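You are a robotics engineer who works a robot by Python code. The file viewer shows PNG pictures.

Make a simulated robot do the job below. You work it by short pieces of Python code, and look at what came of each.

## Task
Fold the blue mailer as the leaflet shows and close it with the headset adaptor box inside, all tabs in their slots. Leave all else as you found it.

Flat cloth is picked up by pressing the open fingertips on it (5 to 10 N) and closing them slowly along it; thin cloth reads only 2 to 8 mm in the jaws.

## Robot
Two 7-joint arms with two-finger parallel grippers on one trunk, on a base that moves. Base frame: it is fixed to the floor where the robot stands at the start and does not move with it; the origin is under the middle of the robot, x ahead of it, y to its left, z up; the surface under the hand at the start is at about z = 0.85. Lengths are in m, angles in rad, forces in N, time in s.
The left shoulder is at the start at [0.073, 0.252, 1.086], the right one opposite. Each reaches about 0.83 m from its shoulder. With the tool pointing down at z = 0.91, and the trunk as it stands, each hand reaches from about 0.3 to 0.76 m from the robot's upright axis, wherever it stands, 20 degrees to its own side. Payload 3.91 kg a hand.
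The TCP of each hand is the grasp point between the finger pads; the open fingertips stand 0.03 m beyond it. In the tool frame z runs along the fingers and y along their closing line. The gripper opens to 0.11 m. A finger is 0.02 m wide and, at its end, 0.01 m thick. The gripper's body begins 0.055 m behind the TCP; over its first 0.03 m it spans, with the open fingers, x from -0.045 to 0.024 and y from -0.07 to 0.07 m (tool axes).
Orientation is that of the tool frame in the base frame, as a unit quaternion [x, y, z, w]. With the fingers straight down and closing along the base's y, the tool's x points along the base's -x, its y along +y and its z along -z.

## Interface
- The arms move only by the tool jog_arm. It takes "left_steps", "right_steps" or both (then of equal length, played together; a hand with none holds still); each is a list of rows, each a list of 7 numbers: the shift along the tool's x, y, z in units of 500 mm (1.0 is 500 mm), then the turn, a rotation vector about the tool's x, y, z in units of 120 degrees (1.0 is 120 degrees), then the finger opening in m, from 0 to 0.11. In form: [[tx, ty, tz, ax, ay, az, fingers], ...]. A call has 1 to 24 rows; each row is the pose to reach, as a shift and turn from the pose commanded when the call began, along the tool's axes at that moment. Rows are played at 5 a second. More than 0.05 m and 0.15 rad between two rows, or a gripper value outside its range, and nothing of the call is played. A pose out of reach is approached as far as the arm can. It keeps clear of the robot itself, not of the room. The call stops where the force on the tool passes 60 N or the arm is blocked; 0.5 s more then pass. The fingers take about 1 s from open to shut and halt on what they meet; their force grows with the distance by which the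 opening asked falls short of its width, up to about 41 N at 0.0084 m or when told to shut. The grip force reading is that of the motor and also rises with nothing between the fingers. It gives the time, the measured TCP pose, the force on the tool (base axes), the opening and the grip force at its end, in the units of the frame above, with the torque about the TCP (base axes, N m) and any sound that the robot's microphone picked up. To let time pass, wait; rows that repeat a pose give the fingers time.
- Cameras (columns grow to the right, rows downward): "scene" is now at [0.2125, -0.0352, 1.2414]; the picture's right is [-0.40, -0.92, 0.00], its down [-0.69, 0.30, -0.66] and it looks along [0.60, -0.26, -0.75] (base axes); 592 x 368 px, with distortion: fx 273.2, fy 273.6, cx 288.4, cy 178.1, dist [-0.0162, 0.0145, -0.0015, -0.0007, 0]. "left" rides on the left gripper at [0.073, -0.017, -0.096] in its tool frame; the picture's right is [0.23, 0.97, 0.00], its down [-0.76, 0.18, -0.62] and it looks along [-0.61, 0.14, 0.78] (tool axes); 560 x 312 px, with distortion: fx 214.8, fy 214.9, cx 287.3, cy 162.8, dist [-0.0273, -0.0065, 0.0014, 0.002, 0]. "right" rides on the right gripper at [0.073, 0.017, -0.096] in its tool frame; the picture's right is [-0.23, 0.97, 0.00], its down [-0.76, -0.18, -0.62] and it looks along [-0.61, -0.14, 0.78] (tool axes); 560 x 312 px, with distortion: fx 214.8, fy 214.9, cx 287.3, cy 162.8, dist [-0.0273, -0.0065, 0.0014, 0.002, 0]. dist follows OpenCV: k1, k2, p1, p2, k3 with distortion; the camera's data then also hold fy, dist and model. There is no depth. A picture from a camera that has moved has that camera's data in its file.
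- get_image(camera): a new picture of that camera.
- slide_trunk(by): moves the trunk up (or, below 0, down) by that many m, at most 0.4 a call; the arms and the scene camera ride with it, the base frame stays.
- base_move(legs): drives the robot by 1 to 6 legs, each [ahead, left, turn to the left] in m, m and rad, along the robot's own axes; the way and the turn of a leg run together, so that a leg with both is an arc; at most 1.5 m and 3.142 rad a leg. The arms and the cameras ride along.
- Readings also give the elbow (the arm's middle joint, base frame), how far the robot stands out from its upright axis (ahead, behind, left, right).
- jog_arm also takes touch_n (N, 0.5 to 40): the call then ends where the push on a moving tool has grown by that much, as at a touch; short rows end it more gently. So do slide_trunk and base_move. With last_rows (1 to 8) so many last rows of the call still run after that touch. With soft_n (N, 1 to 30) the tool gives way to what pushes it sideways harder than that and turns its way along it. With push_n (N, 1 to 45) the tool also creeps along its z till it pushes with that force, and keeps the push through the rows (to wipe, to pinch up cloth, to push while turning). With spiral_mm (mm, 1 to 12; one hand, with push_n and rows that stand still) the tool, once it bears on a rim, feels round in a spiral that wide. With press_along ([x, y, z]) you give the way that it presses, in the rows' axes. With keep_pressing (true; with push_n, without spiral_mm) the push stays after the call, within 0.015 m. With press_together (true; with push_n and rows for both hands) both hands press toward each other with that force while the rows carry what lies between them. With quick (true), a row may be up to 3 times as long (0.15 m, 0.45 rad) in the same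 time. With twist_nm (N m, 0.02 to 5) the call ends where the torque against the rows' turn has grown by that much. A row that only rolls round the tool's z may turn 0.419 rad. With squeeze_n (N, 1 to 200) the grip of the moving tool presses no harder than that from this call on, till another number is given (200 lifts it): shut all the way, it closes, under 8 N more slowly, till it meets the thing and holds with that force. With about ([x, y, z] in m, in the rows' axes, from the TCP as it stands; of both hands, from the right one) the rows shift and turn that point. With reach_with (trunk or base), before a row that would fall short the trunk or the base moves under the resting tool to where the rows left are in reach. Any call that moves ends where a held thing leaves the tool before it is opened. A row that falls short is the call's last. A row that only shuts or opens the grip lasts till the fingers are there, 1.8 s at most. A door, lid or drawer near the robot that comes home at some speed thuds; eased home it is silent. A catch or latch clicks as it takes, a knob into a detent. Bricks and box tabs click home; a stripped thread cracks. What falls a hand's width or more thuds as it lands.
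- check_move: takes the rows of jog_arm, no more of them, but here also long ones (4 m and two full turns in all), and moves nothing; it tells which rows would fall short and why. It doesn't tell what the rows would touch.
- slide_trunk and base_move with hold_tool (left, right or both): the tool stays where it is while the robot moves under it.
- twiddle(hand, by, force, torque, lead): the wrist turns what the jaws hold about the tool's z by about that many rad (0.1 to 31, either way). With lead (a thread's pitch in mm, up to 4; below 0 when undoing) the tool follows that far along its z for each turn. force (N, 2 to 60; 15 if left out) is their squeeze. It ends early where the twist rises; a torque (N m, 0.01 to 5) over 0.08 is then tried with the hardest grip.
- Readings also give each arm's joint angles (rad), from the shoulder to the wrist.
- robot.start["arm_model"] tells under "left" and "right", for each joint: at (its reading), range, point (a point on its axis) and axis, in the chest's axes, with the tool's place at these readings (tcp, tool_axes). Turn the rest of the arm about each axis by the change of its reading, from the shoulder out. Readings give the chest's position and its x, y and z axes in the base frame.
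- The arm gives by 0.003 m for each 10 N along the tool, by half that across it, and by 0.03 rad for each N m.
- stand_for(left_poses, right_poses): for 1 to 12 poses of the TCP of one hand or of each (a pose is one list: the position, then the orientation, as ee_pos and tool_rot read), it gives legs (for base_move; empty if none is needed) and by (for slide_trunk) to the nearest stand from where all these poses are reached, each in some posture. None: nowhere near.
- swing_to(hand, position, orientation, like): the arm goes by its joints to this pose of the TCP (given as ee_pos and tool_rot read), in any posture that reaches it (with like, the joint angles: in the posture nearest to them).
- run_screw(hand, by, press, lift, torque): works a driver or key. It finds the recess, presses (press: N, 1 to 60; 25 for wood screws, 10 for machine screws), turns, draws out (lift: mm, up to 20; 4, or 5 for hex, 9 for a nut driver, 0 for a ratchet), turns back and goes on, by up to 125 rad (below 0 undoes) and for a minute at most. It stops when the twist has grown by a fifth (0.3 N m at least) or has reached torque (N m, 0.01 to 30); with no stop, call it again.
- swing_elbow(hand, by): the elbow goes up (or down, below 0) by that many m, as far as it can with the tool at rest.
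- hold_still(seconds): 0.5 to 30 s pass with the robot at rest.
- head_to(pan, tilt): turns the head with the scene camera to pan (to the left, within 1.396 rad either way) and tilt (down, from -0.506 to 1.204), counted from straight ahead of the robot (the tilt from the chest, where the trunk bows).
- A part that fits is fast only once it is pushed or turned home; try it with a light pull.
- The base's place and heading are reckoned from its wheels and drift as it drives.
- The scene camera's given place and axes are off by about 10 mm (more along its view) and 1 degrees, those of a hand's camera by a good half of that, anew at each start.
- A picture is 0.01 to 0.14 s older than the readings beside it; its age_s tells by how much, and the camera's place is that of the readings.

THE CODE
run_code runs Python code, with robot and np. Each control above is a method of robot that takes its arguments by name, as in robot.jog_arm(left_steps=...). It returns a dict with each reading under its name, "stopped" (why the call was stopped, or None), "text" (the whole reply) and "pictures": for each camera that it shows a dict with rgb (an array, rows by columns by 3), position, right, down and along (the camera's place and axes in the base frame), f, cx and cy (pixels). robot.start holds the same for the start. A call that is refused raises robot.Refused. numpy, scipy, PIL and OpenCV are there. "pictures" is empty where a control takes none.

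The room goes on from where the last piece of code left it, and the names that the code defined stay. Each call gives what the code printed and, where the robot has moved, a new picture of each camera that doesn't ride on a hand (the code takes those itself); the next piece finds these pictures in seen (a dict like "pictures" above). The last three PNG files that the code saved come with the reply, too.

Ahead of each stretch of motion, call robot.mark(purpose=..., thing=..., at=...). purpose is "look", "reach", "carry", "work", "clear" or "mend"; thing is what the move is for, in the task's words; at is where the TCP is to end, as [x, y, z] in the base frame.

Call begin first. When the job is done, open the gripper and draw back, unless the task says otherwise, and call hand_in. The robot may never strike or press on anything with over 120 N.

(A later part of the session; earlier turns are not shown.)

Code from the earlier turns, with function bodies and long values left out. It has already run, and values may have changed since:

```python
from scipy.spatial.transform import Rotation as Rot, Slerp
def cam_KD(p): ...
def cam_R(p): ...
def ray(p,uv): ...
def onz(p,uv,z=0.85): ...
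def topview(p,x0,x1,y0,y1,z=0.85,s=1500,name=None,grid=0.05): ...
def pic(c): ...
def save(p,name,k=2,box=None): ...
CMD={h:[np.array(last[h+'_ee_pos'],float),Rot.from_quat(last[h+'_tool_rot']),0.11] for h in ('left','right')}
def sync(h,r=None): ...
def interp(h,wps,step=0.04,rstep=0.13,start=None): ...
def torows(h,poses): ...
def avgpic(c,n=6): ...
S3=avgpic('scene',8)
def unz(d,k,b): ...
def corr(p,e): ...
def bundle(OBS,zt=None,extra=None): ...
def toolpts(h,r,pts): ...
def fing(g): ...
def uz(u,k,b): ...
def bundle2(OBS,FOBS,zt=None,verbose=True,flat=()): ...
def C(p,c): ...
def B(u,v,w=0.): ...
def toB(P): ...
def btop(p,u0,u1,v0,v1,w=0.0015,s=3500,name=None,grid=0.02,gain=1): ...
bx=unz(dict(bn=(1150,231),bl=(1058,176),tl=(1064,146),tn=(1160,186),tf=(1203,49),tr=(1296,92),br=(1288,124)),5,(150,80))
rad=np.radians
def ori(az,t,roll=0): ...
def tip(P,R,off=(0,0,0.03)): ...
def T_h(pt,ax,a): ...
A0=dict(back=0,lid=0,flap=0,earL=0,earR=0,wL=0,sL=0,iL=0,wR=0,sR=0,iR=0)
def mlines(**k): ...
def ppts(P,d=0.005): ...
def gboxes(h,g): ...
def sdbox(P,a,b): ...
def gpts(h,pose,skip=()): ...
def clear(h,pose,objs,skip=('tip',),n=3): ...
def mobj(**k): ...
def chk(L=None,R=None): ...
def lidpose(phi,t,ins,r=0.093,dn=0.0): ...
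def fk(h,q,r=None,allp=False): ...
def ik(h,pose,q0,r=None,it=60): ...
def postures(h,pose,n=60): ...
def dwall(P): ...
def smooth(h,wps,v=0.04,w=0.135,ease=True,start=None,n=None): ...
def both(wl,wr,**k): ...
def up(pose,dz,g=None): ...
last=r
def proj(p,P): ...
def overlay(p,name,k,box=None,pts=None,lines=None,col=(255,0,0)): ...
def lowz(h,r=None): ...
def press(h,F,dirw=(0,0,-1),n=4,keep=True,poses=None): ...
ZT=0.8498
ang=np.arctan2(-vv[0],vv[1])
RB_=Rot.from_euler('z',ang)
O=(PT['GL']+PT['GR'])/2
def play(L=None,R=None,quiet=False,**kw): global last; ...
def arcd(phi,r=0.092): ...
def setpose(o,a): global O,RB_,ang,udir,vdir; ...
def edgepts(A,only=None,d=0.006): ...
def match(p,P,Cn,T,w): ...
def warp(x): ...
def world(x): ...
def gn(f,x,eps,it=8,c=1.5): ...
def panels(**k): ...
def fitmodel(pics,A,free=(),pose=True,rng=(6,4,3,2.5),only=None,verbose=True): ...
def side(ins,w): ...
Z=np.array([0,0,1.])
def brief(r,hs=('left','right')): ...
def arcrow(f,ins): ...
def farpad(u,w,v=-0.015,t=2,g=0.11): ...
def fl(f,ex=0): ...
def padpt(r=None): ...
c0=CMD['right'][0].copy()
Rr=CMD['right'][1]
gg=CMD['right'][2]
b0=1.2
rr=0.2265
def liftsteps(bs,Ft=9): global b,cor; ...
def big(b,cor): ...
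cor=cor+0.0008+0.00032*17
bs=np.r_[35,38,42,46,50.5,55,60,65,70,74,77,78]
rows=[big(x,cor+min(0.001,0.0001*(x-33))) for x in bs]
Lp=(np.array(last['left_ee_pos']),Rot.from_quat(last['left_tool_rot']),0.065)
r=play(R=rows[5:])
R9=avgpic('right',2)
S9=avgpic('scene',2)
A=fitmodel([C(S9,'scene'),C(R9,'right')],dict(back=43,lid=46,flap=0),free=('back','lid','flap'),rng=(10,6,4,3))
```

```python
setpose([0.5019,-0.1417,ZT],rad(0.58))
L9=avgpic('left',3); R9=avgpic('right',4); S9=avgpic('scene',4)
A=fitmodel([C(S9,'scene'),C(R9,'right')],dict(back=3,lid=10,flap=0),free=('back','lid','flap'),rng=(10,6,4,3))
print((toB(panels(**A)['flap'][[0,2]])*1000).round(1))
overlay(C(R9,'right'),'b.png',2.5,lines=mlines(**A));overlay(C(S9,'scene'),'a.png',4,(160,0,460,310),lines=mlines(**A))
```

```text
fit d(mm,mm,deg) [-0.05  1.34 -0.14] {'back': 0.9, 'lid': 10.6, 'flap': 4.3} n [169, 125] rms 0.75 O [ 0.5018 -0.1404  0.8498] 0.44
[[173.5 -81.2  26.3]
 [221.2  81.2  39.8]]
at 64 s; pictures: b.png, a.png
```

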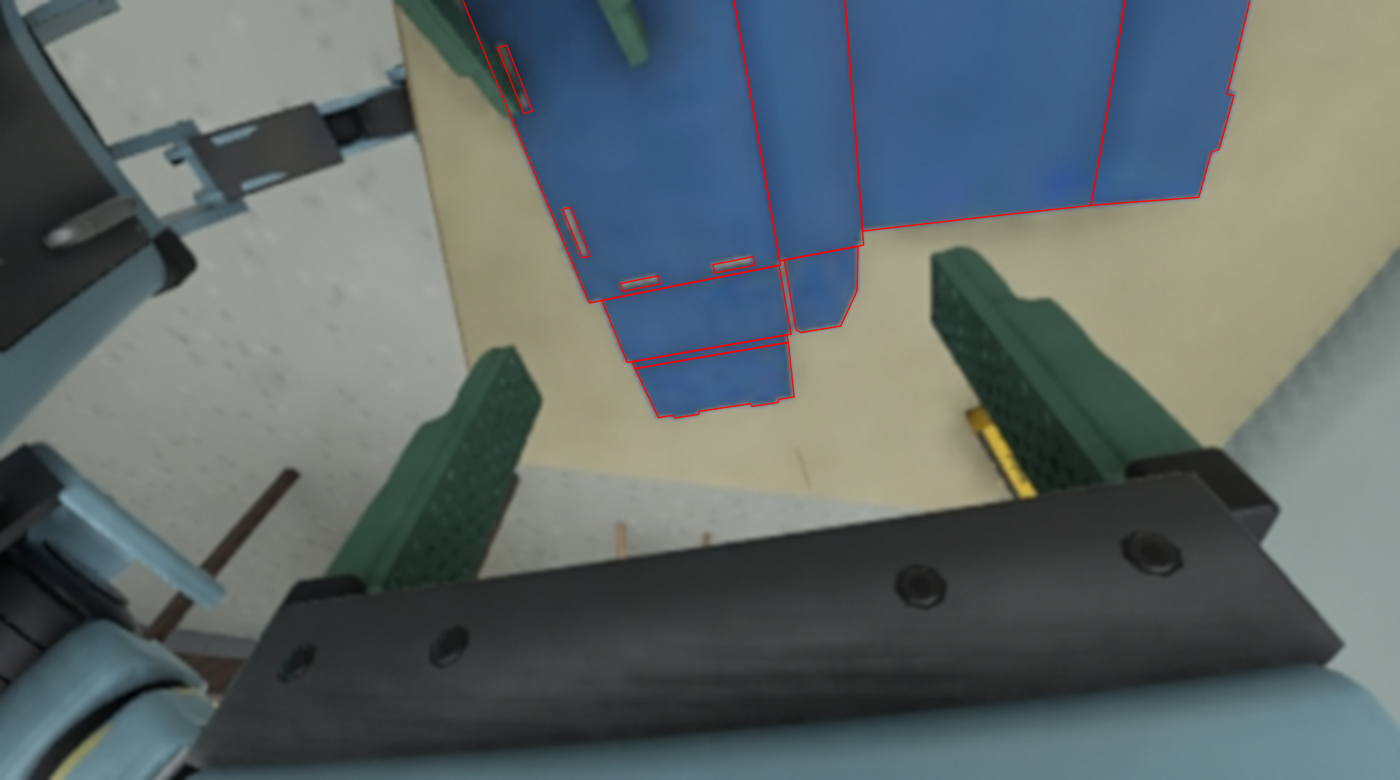

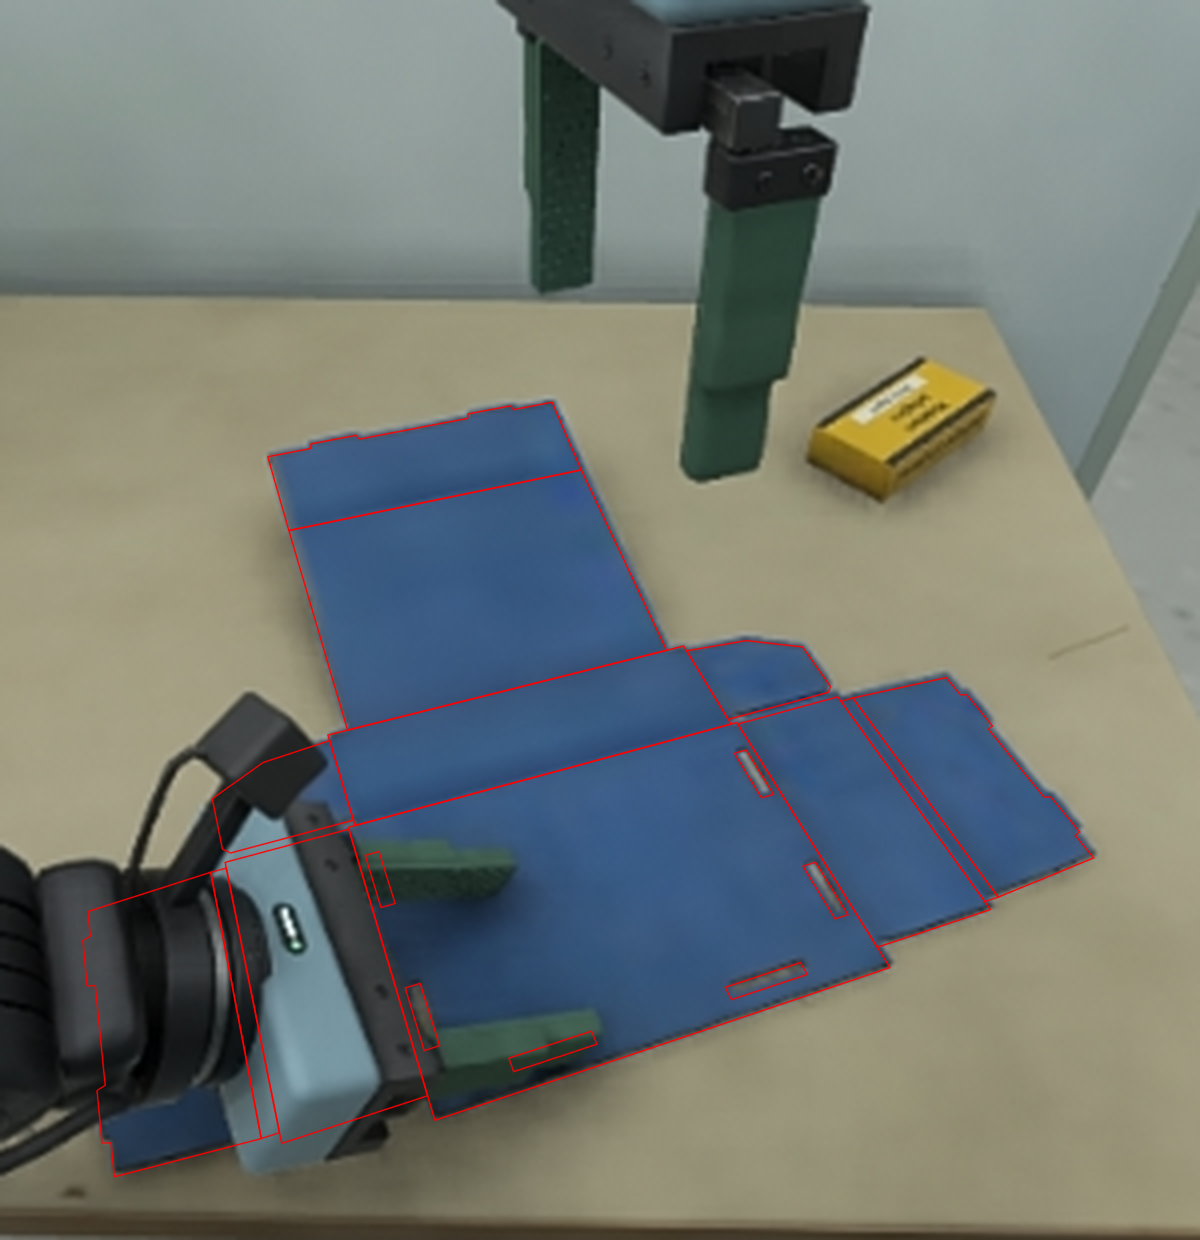

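```python
setpose([0.5018,-0.1412,ZT],rad(0.5))
Sc=C(S3,'scene'); bxp={n:onz(Sc,bx[n],ZT if n[0]=='b' else ZT+0.025)[0] for n in bx}
print({n:v.round(4) for n,v in bxp.items()})
YB=np.concatenate([ppts(np.array([bxp[n] for n in ('tn','tl','tf','tr')])),ppts(np.array([bxp[n] for n in ('tn','tl','tf','tr')]))-Z*0.012])
RH=ori(108,60); HOLD_L=(tip(B(-0.080,0.056,0.002),RH,(-0.01,0,0.03)),RH,0.065)
for b_,l_ in ((90,20),(100,20),(110,20),(125,20),(135,25)): print(b_,clear('left',HOLD_L,mobj(back=b_,lid=l_),skip=('tip',),n=4))
def densep(P,d=0.002):
    c=P.mean(0); Q=np.vstack([P,P[:1]]); e=np.concatenate([np.linspace(a,b,max(2,int(np.linalg.norm(b-a)/d)+1)) for a,b in zip(Q[:-1],Q[1:])])
    return np.concatenate([c+(e-c)*f for f in np.linspace(0.3,1,36)])
def fdist(h,pose,P):
    Pt=pose[1].inv().apply(P-pose[0]); G=gboxes(h,pose[2])
    return min(sdbox(Pt,*G[n]).min() for n in G if n[:3] in('tip','fin'))
RT=ori(-97,55)
def lidpush(be,th,d2,ins=0.016,R=None):
    R=R or RT; a=rad(be+th); c=np.array([-0.001+0.0535*np.cos(rad(be))+d2*np.cos(a),0.001+0.0535*np.sin(rad(be))+d2*np.sin(a)])
    n=np.array([np.sin(a),-np.cos(a)]); P=densep(panels(back=be,lid=th)['lid'])
    for s in np.arange(0.04,-0.01,-0.0005):
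        q=c+n*s; pose=(tip(B(q[0],-0.0812,q[1]),R,(0,0,0.03-ins/np.sin(rad(55)))),R,0.0)
        if fdist('right',pose,P)<0.001: break
    return pose
PRE=(tip(B(0.19,-0.097,0.0035),RT,(-0.01,0,0.03)),RT,0.0)
INS=(tip(B(0.185,-0.074,0.005),RT,(-0.01,0,0.03)),RT,0.0)
keys=[(2,17,0.10),(5,27,0.06),(15,32,0.036),(30,30,0.032),(45,28,0.032),(60,26,0.032),(75,25,0.032),(90,25,0.032),(105,25,0.032),(120,25,0.032),(130,25,0.032)]
KP=[lidpush(*k) for k in keys]
for k,p in zip([(1,10.6),(1,11)]+keys,[PRE,INS]+KP):
    ob=mobj(back=k[0],lid=k[1],flap=3); print(k,(toB(p[0]+p[1].apply([0,0,.03]))*1000).round(0),clear('right',p,{**ob,'Y':YB,'L':gpts('left',HOLD_L)},skip=('tip','fin')),round(fdist('right',p,np.concatenate([ob['earR'],ob['back']]))*1000),round(fdist('right',p,np.concatenate([ob['lid'],ob['flap']]))*1000))
chk(R=[up(PRE,0.03),PRE,INS]+KP)
```

```text
{'bn': array([ 0.6269, -0.387 ,  0.8498]), 'bl': array([ 0.6775, -0.3669,  0.8498]), 'tl': array([ 0.6678, -0.3591,  0.8748]), 'tn': array([ 0.6274, -0.3852,  0.8748]), 'tf': array([ 0.7199, -0.4659,  0.8748]), 'tr': array([ 0.6726, -0.4877,  0.8748]), 'br': array([ 0.6803, -0.4982,  0.8498])}
90 [(10, 'fin+', 'base'), (11, 'fin-', 'base'), (11, 'fin-', 'wL'), (13, 'body', 'iL')]
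100 [(10, 'fin+', 'base'), (11, 'fin-', 'base'), (11, 'fin-', 'wL'), (13, 'body', 'iL')]
110 [(10, 'fin+', 'base'), (11, 'fin-', 'base'), (11, 'fin-', 'wL'), (12, 'cam', 'flap')]
125 [(10, 'fin+', 'base'), (10, 'fin-', 'back'), (11, 'fin-', 'base'), (11, 'fin-', 'earL')]
135 [(1, 'fin-', 'back'), (4, 'fin-', 'earL'), (4, 'fin-', 'lid'), (10, 'fin+', 'base')]
(1, 10.6) [191. -91.  12.] [(19, 'body', 'Y'), (24, 'any', 'table'), (32, 'wrist', 'Y')] 122 9
(1, 11) [186. -68.  13.] [(25, 'any', 'table'), (33, 'body', 'Y'), (33, 'wrist', 'Y')] 115 -2
(2, 17, 0.1) [156. -65.   4.] [(16, 'any', 'table'), (24, 'wrist', 'Y'), (25, 'body', 'Y')] 84 1
(5, 27, 0.06) [117. -65.   7.] [(15, 'body', 'earR'), (19, 'any', 'table'), (24, 'body', 'Y')] 46 1
(15, 32, 0.036) [ 94. -65.  14.] [(17, 'body', 'earR'), (26, 'any', 'table'), (28, 'body', 'wR')] 25 1
(30, 30, 0.032) [ 83. -65.  33.] [(20, 'cam', 'flap'), (28, 'body', 'earR'), (41, 'body', 'lid')] 20 1
(45, 28, 0.032) [ 68. -65.  52.] [(14, 'cam', 'flap'), (39, 'body', 'lid'), (39, 'cam', 'lid')] 20 1
(60, 26, 0.032) [ 48. -65.  67.] [(11, 'cam', 'flap'), (38, 'body', 'lid'), (38, 'cam', 'lid')] 16 1
(75, 25, 0.032) [ 25. -65.  76.] [(36, 'cam', 'flap'), (37, 'body', 'lid'), (46, 'cam', 'lid')] 15 1
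(90, 25, 0.032) [  2. -65.  79.] [(34, 'body', 'lid'), (38, 'body', 'flap'), (56, 'body', 'earR')] 17 2
(105, 25, 0.032) [-18. -65.  79.] [(31, 'body', 'flap'), (31, 'body', 'lid'), (58, 'body', 'earR')] 18 2
(120, 25, 0.032) [-40. -65.  72.] [(40, 'body', 'flap'), (40, 'body', 'lid'), (56, 'body', 'earR')] 17 2
(130, 25, 0.032) [-53. -65.  64.] [(50, 'body', 'flap'), (50, 'body', 'lid'), (52, 'body', 'earR')] 17 2
every row is in reach
at 64 s; pictures: scene
```

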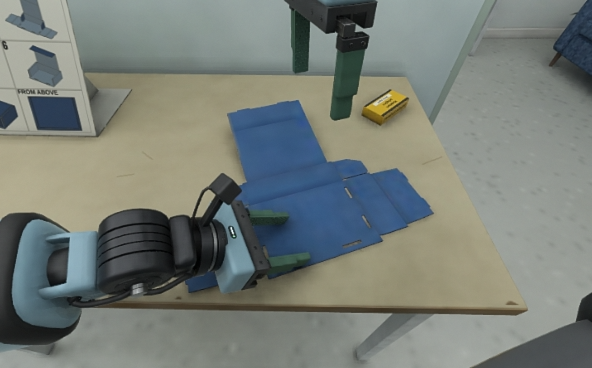

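```python
RH=ori(108,60); HOLD_L=(tip(B(-0.086,0.056,0.002),RH,(-0.01,0,0.03)),RH,0.055)
sync('left'); CMD['left'][2]=0.065
cl=CMD['left']
wl=[(cl[0]+Z*0.010,cl[1],0.065),up(HOLD_L,0.008),up(HOLD_L,0.004)]
mid=(PRE[0]+np.array([-0.03,-0.012,0.06]),ori(-97,42),0.0)
pr=smooth('right',[mid,up(PRE,0.012),up(PRE,0.002)],v=0.035)
pl=smooth('left',wl,v=0.01,w=0.06)
ob=mobj(back=1,lid=10.6,flap=4)
print([clear('right',p,{**ob,'Y':YB},skip=(),n=1)[0][0] for p in pr])
robot.mark(purpose='reach',thing='blue mailer: gap under the lid',at=PRE[0].tolist())
r=play(L=pl,R=pr); print(lowz('left').min().round(4),lowz('right').min().round(4))
robot.mark(purpose='work',thing='blue mailer: hold floor panel down',at=HOLD_L[0].tolist())
r=press('left',28,n=3); brief(r,('right',))
R9=avgpic('right',3); S9=avgpic('scene',3)
A=fitmodel([C(S9,'scene'),C(R9,'right')],dict(back=1,lid=10.6,flap=4),free=('back','lid','flap'),rng=(6,4,3))
print((toB(panels(**A)['flap'][[0,2]])*1000).round(1))
overlay(C(R9,'right'),'b.png',2.5,lines=mlines(**A))
```

```text
[193, 179, 162, 143, 122, 100, 77, 54, 31, 7, 8]
left tipB [-82.   48.7  10.9] F [0.2, -0.2, 13.4] mean None T [-0.31, -0.11, 0.01] open 0.0549 gf 0.1 err [ 2.2 -2.8 -3.5] 0.9
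right tipB [191.9 -92.4  13.4] F [1.2, 1.3, 0.5] mean None T [-0.02, -0.01, 0.02] open 0.0 gf 31.0 err [ 1.3 -1.2 -0.3] 0.2
{'time_s': 66.6}
0.8521 0.855
left tipB [-82.1  48.6  10.9] F [0.3, 0.7, 26.8] mean [0.15, 0.57, 22.38] T [-0.59, -0.09, 0.02] open 0.0549 gf 0.0 err [ 2.  -2.7 -4. ] 0.8
{'time_s': 67.3}
right tipB [191.6 -92.4  13.9] F [-0.1, -0.1, -0.2] mean [0.33, -0.01, 0.25] T [0.02, -0.01, 0.0] open 0.0 gf 31.1 err [ 0.9 -1.1  0.2] 0.1
{'time_s': 67.3}
fit d(mm,mm,deg) [8.84 0.63 0.34] {'back': 0.1, 'lid': 15.9, 'flap': -5.6} n [160, 69] rms 1.09 O [ 0.5106 -0.1406  0.8498] 0.84
[[171.2 -81.2  35. ]
 [219.9  81.2  44. ]]
at 67 s; pictures: scene, b.png
```

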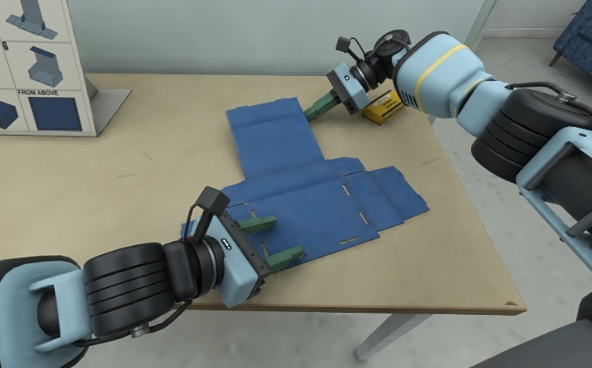

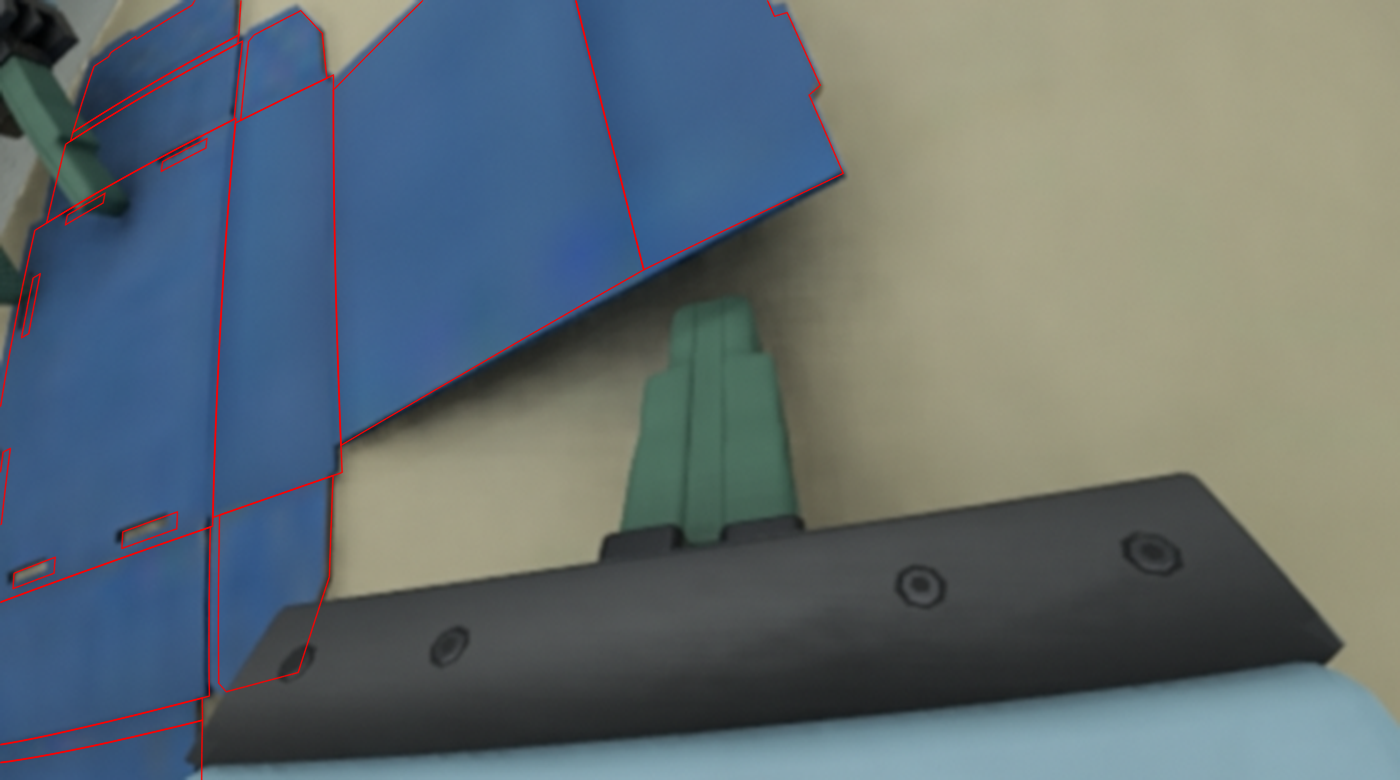

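```python
RT=ori(-97,55)
def tp(u,v,w,R=None,g=0.0): R=R or RT; return (tip(B(u/1000,v/1000,w/1000),R),R,g)
keys=[(30,30,0.032),(45,28,0.032),(60,26,0.032),(75,25,0.032),(90,25,0.032),(105,25,0.032),(120,25,0.032),(130,25,0.032)]
KP=[lidpush(*k) for k in keys]
rows=smooth('right',[tp(175,-70,15),tp(150,-66,17),tp(118,-66,19),tp(96,-66,23),KP[0],KP[1]],v=0.016)
robot.mark(purpose='work',thing='blue mailer: raise back wall',at=rows[-1][0].tolist())
r=play(R=rows+[rows[-1]]*2); brief(r,('left',))
def look(A,free,cams=('scene','right'),rng=(12,8,5,3),only=None,pose=True,n=3):
    global VP
    VP={c:avgpic(c,n) for c in cams}
    A=fitmodel([C(VP[c],c) for c in cams],A,free=free,rng=rng,only=only,pose=pose); show(A); return A
def show(A):
    for c,nm in zip(VP,('a.png','b.png','c.png')):
        if c=='scene': overlay(C(VP[c],c),nm,3.5,(130,0,480,320),lines=mlines(**A))
        else: overlay(C(VP[c],c),nm,2.5,lines=mlines(**A))
A=look(dict(back=42,lid=32),('back','lid','flap'))
```

```text
right tipB [ 69.2 -67.7  51.1] F [3.6, -4.4, 0.1] mean [3.16, -4.27, -0.34] T [0.01, 0.01, 0.0] open 0.0 gf 31.1 err [ 1.  -2.3 -1. ] 0.2
{'time_s': 70.0}
left tipB [-89.2  48.3  11.3] F [-0.7, 0.4, 27.9] mean [-0.28, 0.72, 26.97] T [-0.58, -0.11, 0.0] open 0.0549 gf 0.1 err [ 1.5 -0.2  0.4] 0.1
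{'time_s': 70.0}
fit d(mm,mm,deg) [-1.04 -0.13  0.25] {'back': 26.7, 'lid': 49.8, 'flap': 5.3} n [168, 50] rms 1.16 O [ 0.5096 -0.1407  0.8498] 1.1
at 70 s; pictures: scene, a.png, b.png
```

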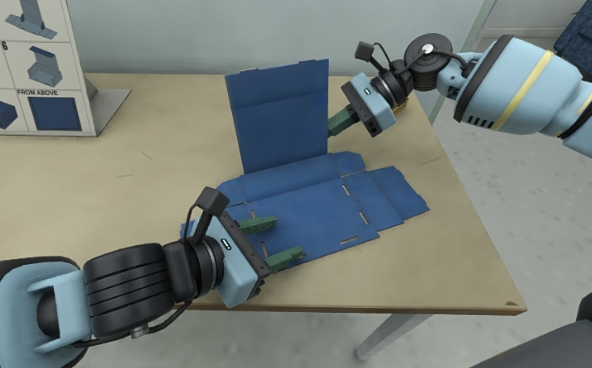

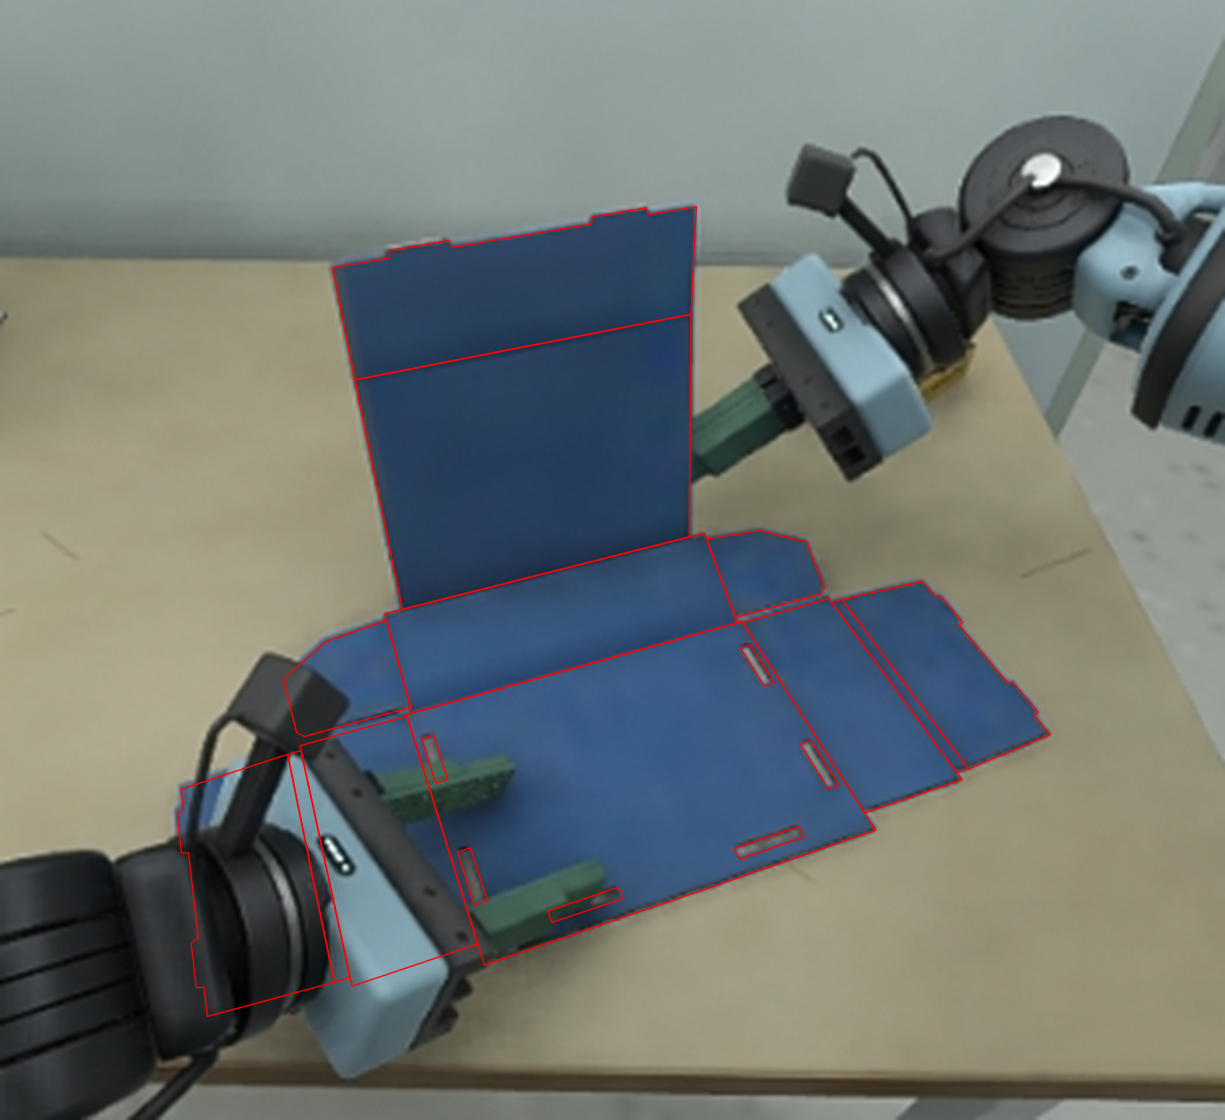

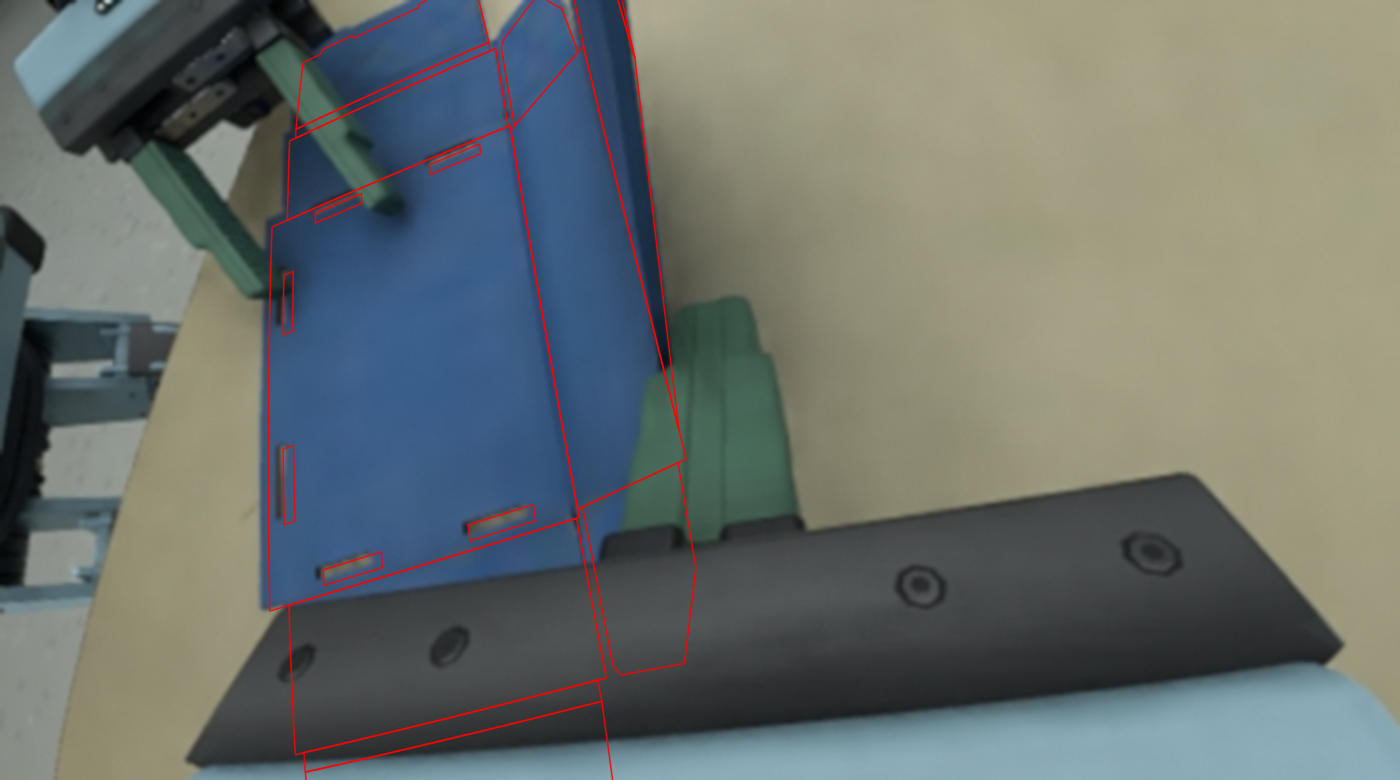

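```python
def backpush(be,az,t,rt=0.040,v=-0.058,th=22):
    R=ori(az,t); a=rad(be); c=np.array([-0.001+rt*np.cos(a),0.001+rt*np.sin(a)]); n=np.array([np.sin(a),-np.cos(a)])
    F=panels(back=be,lid=th); P=np.concatenate([densep(F['lid']),densep(F['back'])])
    for s in np.arange(0.05,-0.01,-0.0005):
        q=c+n*s; pose=(tip(B(q[0],v,q[1]),R),R,0.0)
        if fdist('right',pose,P)<0.001: break
    return pose
Lp=(np.array(last['left_ee_pos']),Rot.from_quat(last['left_tool_rot']),0.055)
keys=[(33,-82,57,0.052,-0.062,35),(45,-72,58,0.043,-0.06,28),(60,-66,58,0.040,-0.06,22),(75,-65,56,0.040,-0.058,20),(90,-65,53,0.040,-0.056,20),(105,-68,50,0.040,-0.055,20),(118,-72,48,0.040,-0.055,20),(128,-75,46,0.040,-0.055,20)]
KP=[backpush(*k) for k in keys]
for k,p in zip(keys,KP):
    print(k[0],(toB(p[0]+p[1].apply([0,0,.03]))*1000).round(0),[clear('right',p,{**mobj(back=k[0],lid=th,flap=3),'Y':YB},skip=('tip','fin'),n=2) for th in (k[5]-8,k[5]+8)],'ear',round(fdist('right',p,densep(panels(back=k[0])['earR']))*1000),'L',clear('left',Lp,mobj(back=k[0],lid=20),skip=('tip',),n=6)[0])
chk(R=KP)
```

```text
33 [ 58. -62.   5.] [[(9, 'cam', 'flap'), (10, 'body', 'earR')], [(10, 'body', 'earR'), (12, 'cam', 'flap')]] ear 5 L (11, 'fin+', 'base')
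45 [ 47. -60.  13.] [[(1, 'cam', 'flap'), (11, 'cam', 'lid')], [(13, 'cam', 'flap'), (15, 'body', 'earR')]] ear 6 L (11, 'fin+', 'base')
60 [ 36. -60.  26.] [[(5, 'cam', 'flap'), (13, 'cam', 'lid')], [(22, 'body', 'earR'), (23, 'cam', 'flap')]] ear 7 L (11, 'fin+', 'base')
75 [ 23. -58.  36.] [[(12, 'cam', 'flap'), (18, 'cam', 'lid')], [(25, 'body', 'earR'), (45, 'body', 'iR')]] ear 8 L (11, 'fin+', 'base')
90 [ 11. -56.  41.] [[(28, 'body', 'earR'), (41, 'body', 'lid')], [(28, 'body', 'earR'), (47, 'body', 'lid')]] ear 10 L (11, 'fin+', 'base')
105 [ -2. -55.  42.] [[(31, 'body', 'earR'), (42, 'body', 'lid')], [(31, 'body', 'earR'), (49, 'body', 'lid')]] ear 9 L (10, 'cam', 'flap')
118 [-11. -55.  41.] [[(34, 'body', 'earR'), (43, 'body', 'lid')], [(34, 'body', 'earR'), (54, 'body', 'lid')]] ear 10 L (11, 'fin+', 'base')
128 [-17. -55.  39.] [[(37, 'body', 'earR'), (46, 'body', 'lid')], [(37, 'body', 'earR'), (61, 'body', 'back')]] ear 11 L (11, 'fin+', 'base')
every row is in reach
at 70 s; pictures: scene
```

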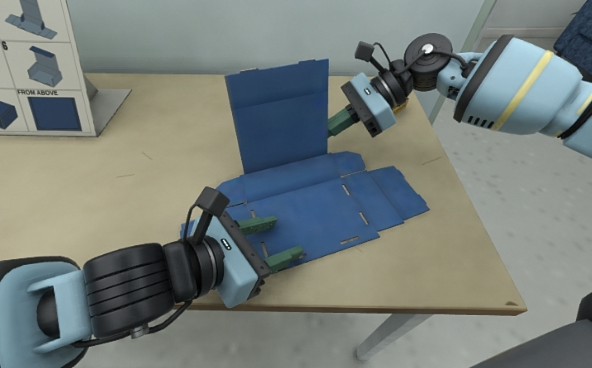

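```python
wps=[tp(61,-66,35,ori(-86,57)),tp(47,-62,30,ori(-73,58)),tp(35,-60,31,ori(-66,58)),KP[3],KP[4]]
rows=smooth('right',wps,v=0.012,w=0.08)
robot.mark(purpose='work',thing='blue mailer: raise back wall',at=rows[-1][0].tolist())
r=play(R=rows+[rows[-1]]*2); brief(r,('left',))
A=look(dict(back=88,lid=22),('back','lid','flap'))
```

```text
right tipB [ 11.7 -55.5  40.7] F [3.0, -1.1, 1.7] mean [2.74, 0.56, 1.27] T [0.07, -0.06, 0.0] open 0.0 gf 30.5 err [ 0.2  0.5 -0.4] 0.1
{'time_s': 72.7}
left tipB [-88.   49.   11.3] F [-0.4, 0.1, 26.9] mean [0.2, -0.28, 26.99] T [-0.58, -0.18, -0.02] open 0.0549 gf 0.1 err [ 1.4 -0.   0.4] 0.1
{'time_s': 72.7}
fit d(mm,mm,deg) [-0.78 -1.08 -0.93] {'back': 71.7, 'lid': 76.8, 'flap': -20.4} n [148, 20] rms 1.34 O [ 0.5088 -0.1418  0.8498] 0.17
at 73 s; pictures: scene, a.png, b.png
```

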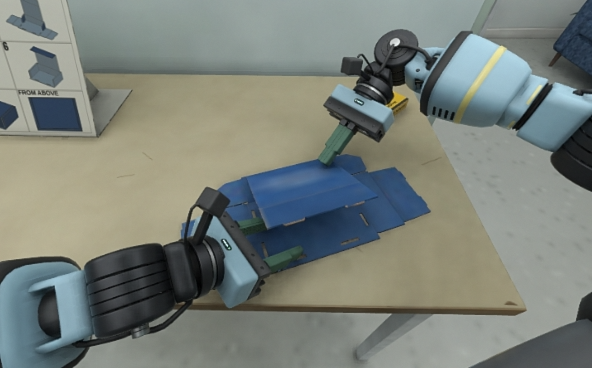

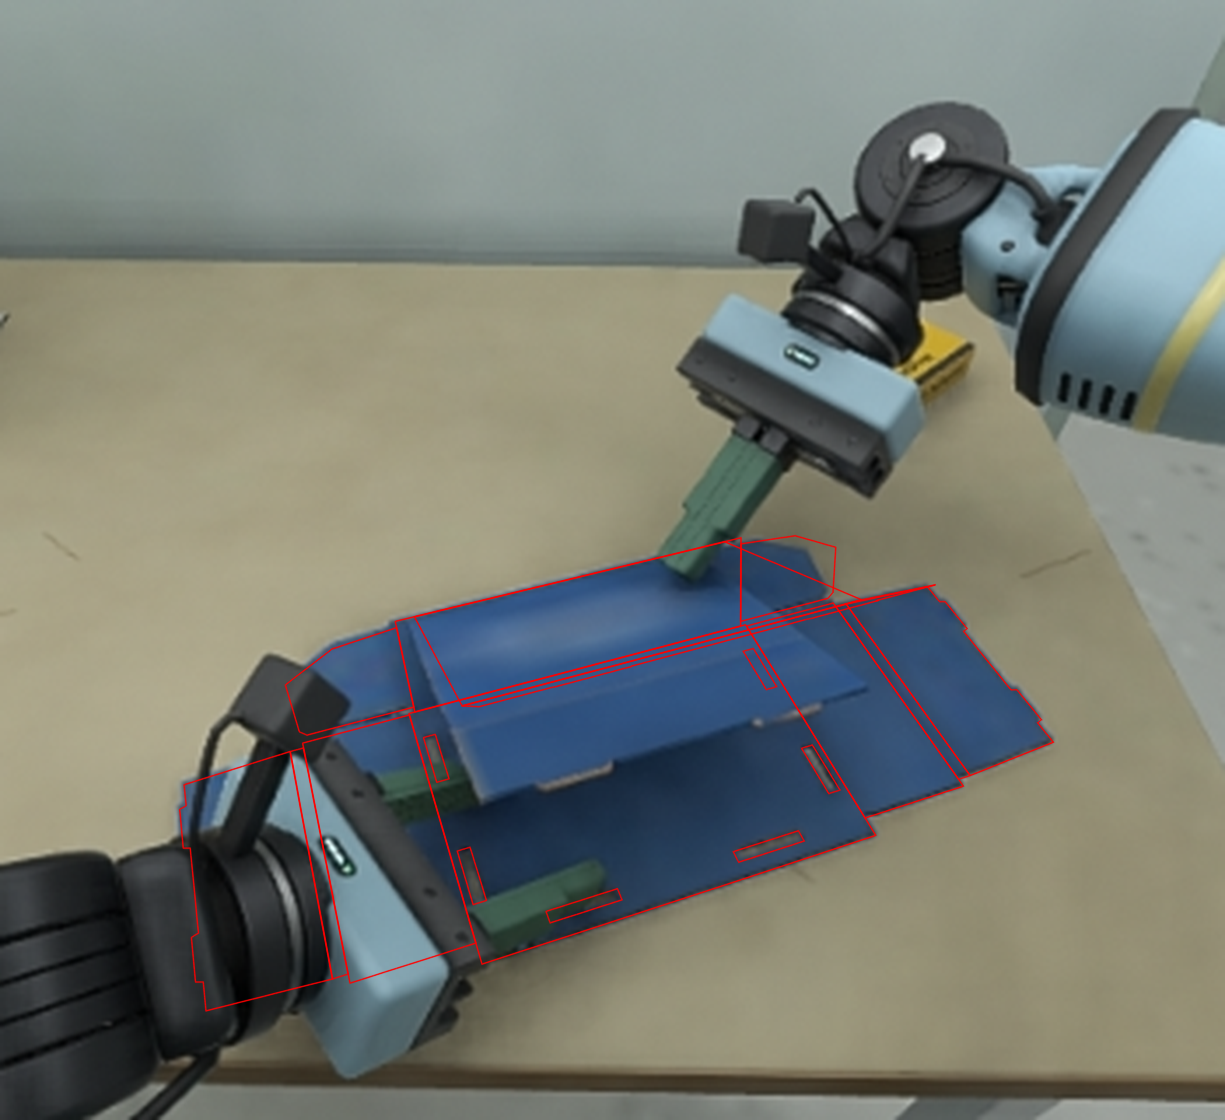

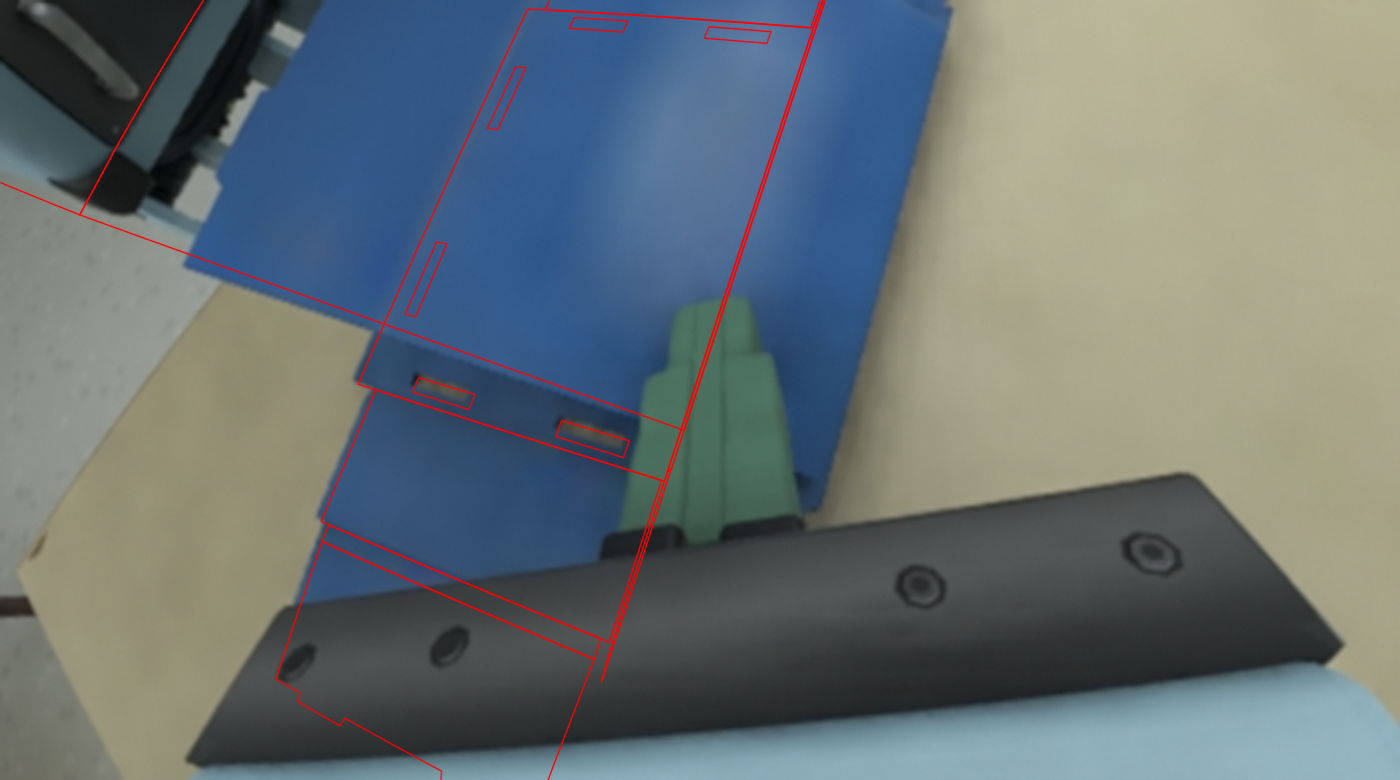

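```python
setpose([0.5096,-0.1407,ZT],rad(1.1))
def fitpicks(A,free,picks,pose=False,wpose=0.3):
    A={**A0,**A}; o0=O.copy(); a0=ang; x0=np.r_[np.zeros(3),[A[k] for k in free]]
    def ap(x):
        if pose: setpose(o0+np.array([x[0],x[1],0])/1000,a0+rad(x[2]))
        return {**A,**dict(zip(free,x[3:]))}
    def f(x):
        F=panels(**ap(x)); return np.concatenate([proj(p,F[n][i])[0]-u for p,n,i,u in picks]+[(x-x0)*np.r_[[wpose]*3,[0.01]*len(free)]])
    x,res=gn(f,x0,1e-2,it=15,c=3); A=ap(x); print(x[:3].round(1),{k:round(float(A[k]),1) for k in free},res[:2*len(picks)].round(1)); return A
S=C(VP['scene'],'scene'); Rc=C(VP['right'],'right')
sz=lambda u:uz(u,3.5,(130,0)); rz=lambda u:uz(u,2.5,(0,0))
A=fitpicks(dict(back=25,lid=120),('back','lid','flap'),[(S,'flap',2,sz((482,802))),(S,'flap',11,sz((867,688))),(Rc,'flap',11,rz((185,265))),(Rc,'back',3,rz((820,508))),(Rc,'lid',1,rz((950,10))),(S,'lid',1,sz((409,619)))])
A=fitmodel([S,Rc],A,free=('back','lid','flap'),rng=(5,3)); show(A)
```

```text
[0. 0. 0.] {'back': 22.4, 'lid': 132.2, 'flap': 12.7} [ 1.   0.   0.6 -0.9 -0.4  3.3  0.1  0.8 -2.   0.4 -1.8 -2. ]
fit d(mm,mm,deg) [-1.4  -0.41 -0.82] {'back': 14.2, 'lid': 139.1, 'flap': 5.1} n [144, 90] rms 0.76 O [ 0.5082 -0.1411  0.8498] 0.28
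at 73 s; pictures: a.png, b.png
```

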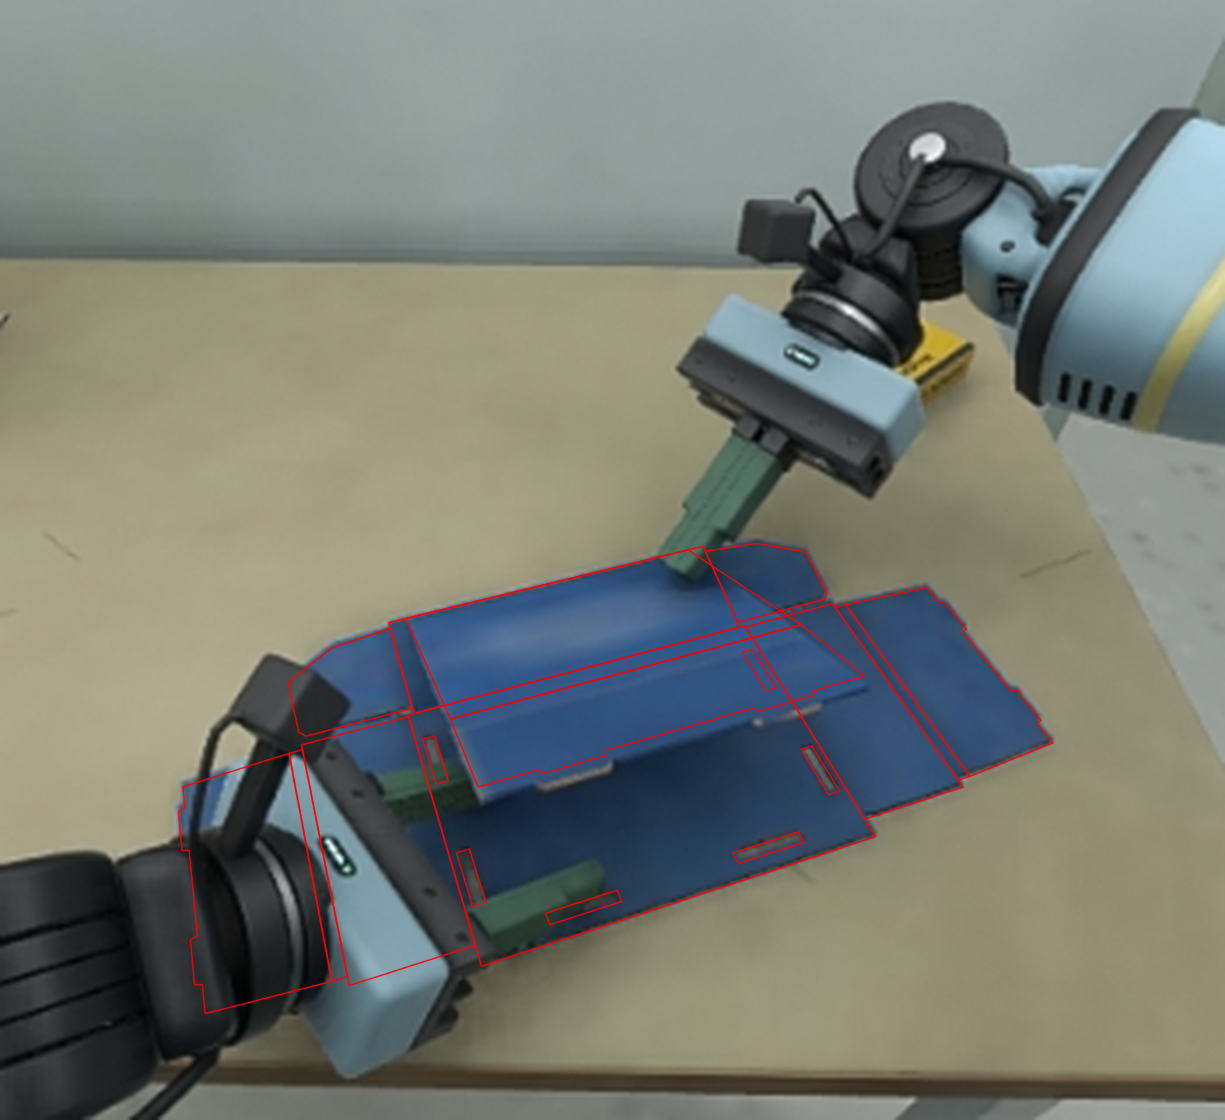

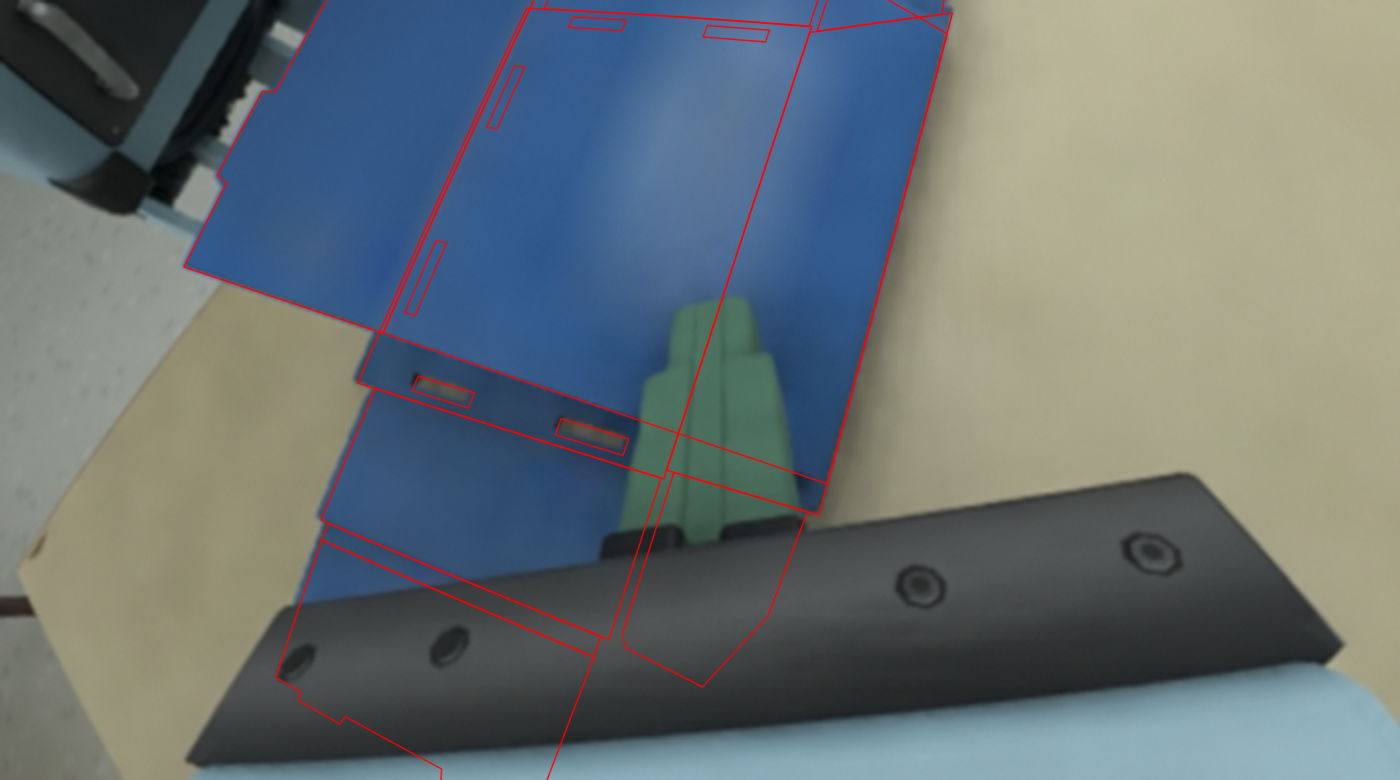

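```python
wps=[tp(48,-66,48,ori(-72,55)),tp(66,-92,58,ori(-84,58)),tp(55,-112,64,ori(-90,60),0.05)]
rows=smooth('right',wps,v=0.016,w=0.08)
robot.mark(purpose='mend',thing='blue mailer: grip the lid',at=rows[-1][0].tolist())
r=play(R=rows); brief(r,('left',))
VP={c:avgpic(c,3) for c in ('scene','right')}; A=dict(back=8,lid=100,flap=5); show(A)
```

```text
right tipB [  53.2 -112.    65.4] F [0.9, -0.3, 0.1] mean None T [0.03, 0.0, 0.0] open 0.0503 gf 0.0 err [-1.7  0.   1.5] 0.3
{'time_s': 74.8}
left tipB [-87.5  48.3  11.3] F [-0.6, 0.9, 27.3] mean None T [-0.55, -0.09, -0.04] open 0.0549 gf 0.1 err [1.2 0.1 0.4] 0.1
{'time_s': 74.8}
at 75 s; pictures: scene, a.png, b.png
```

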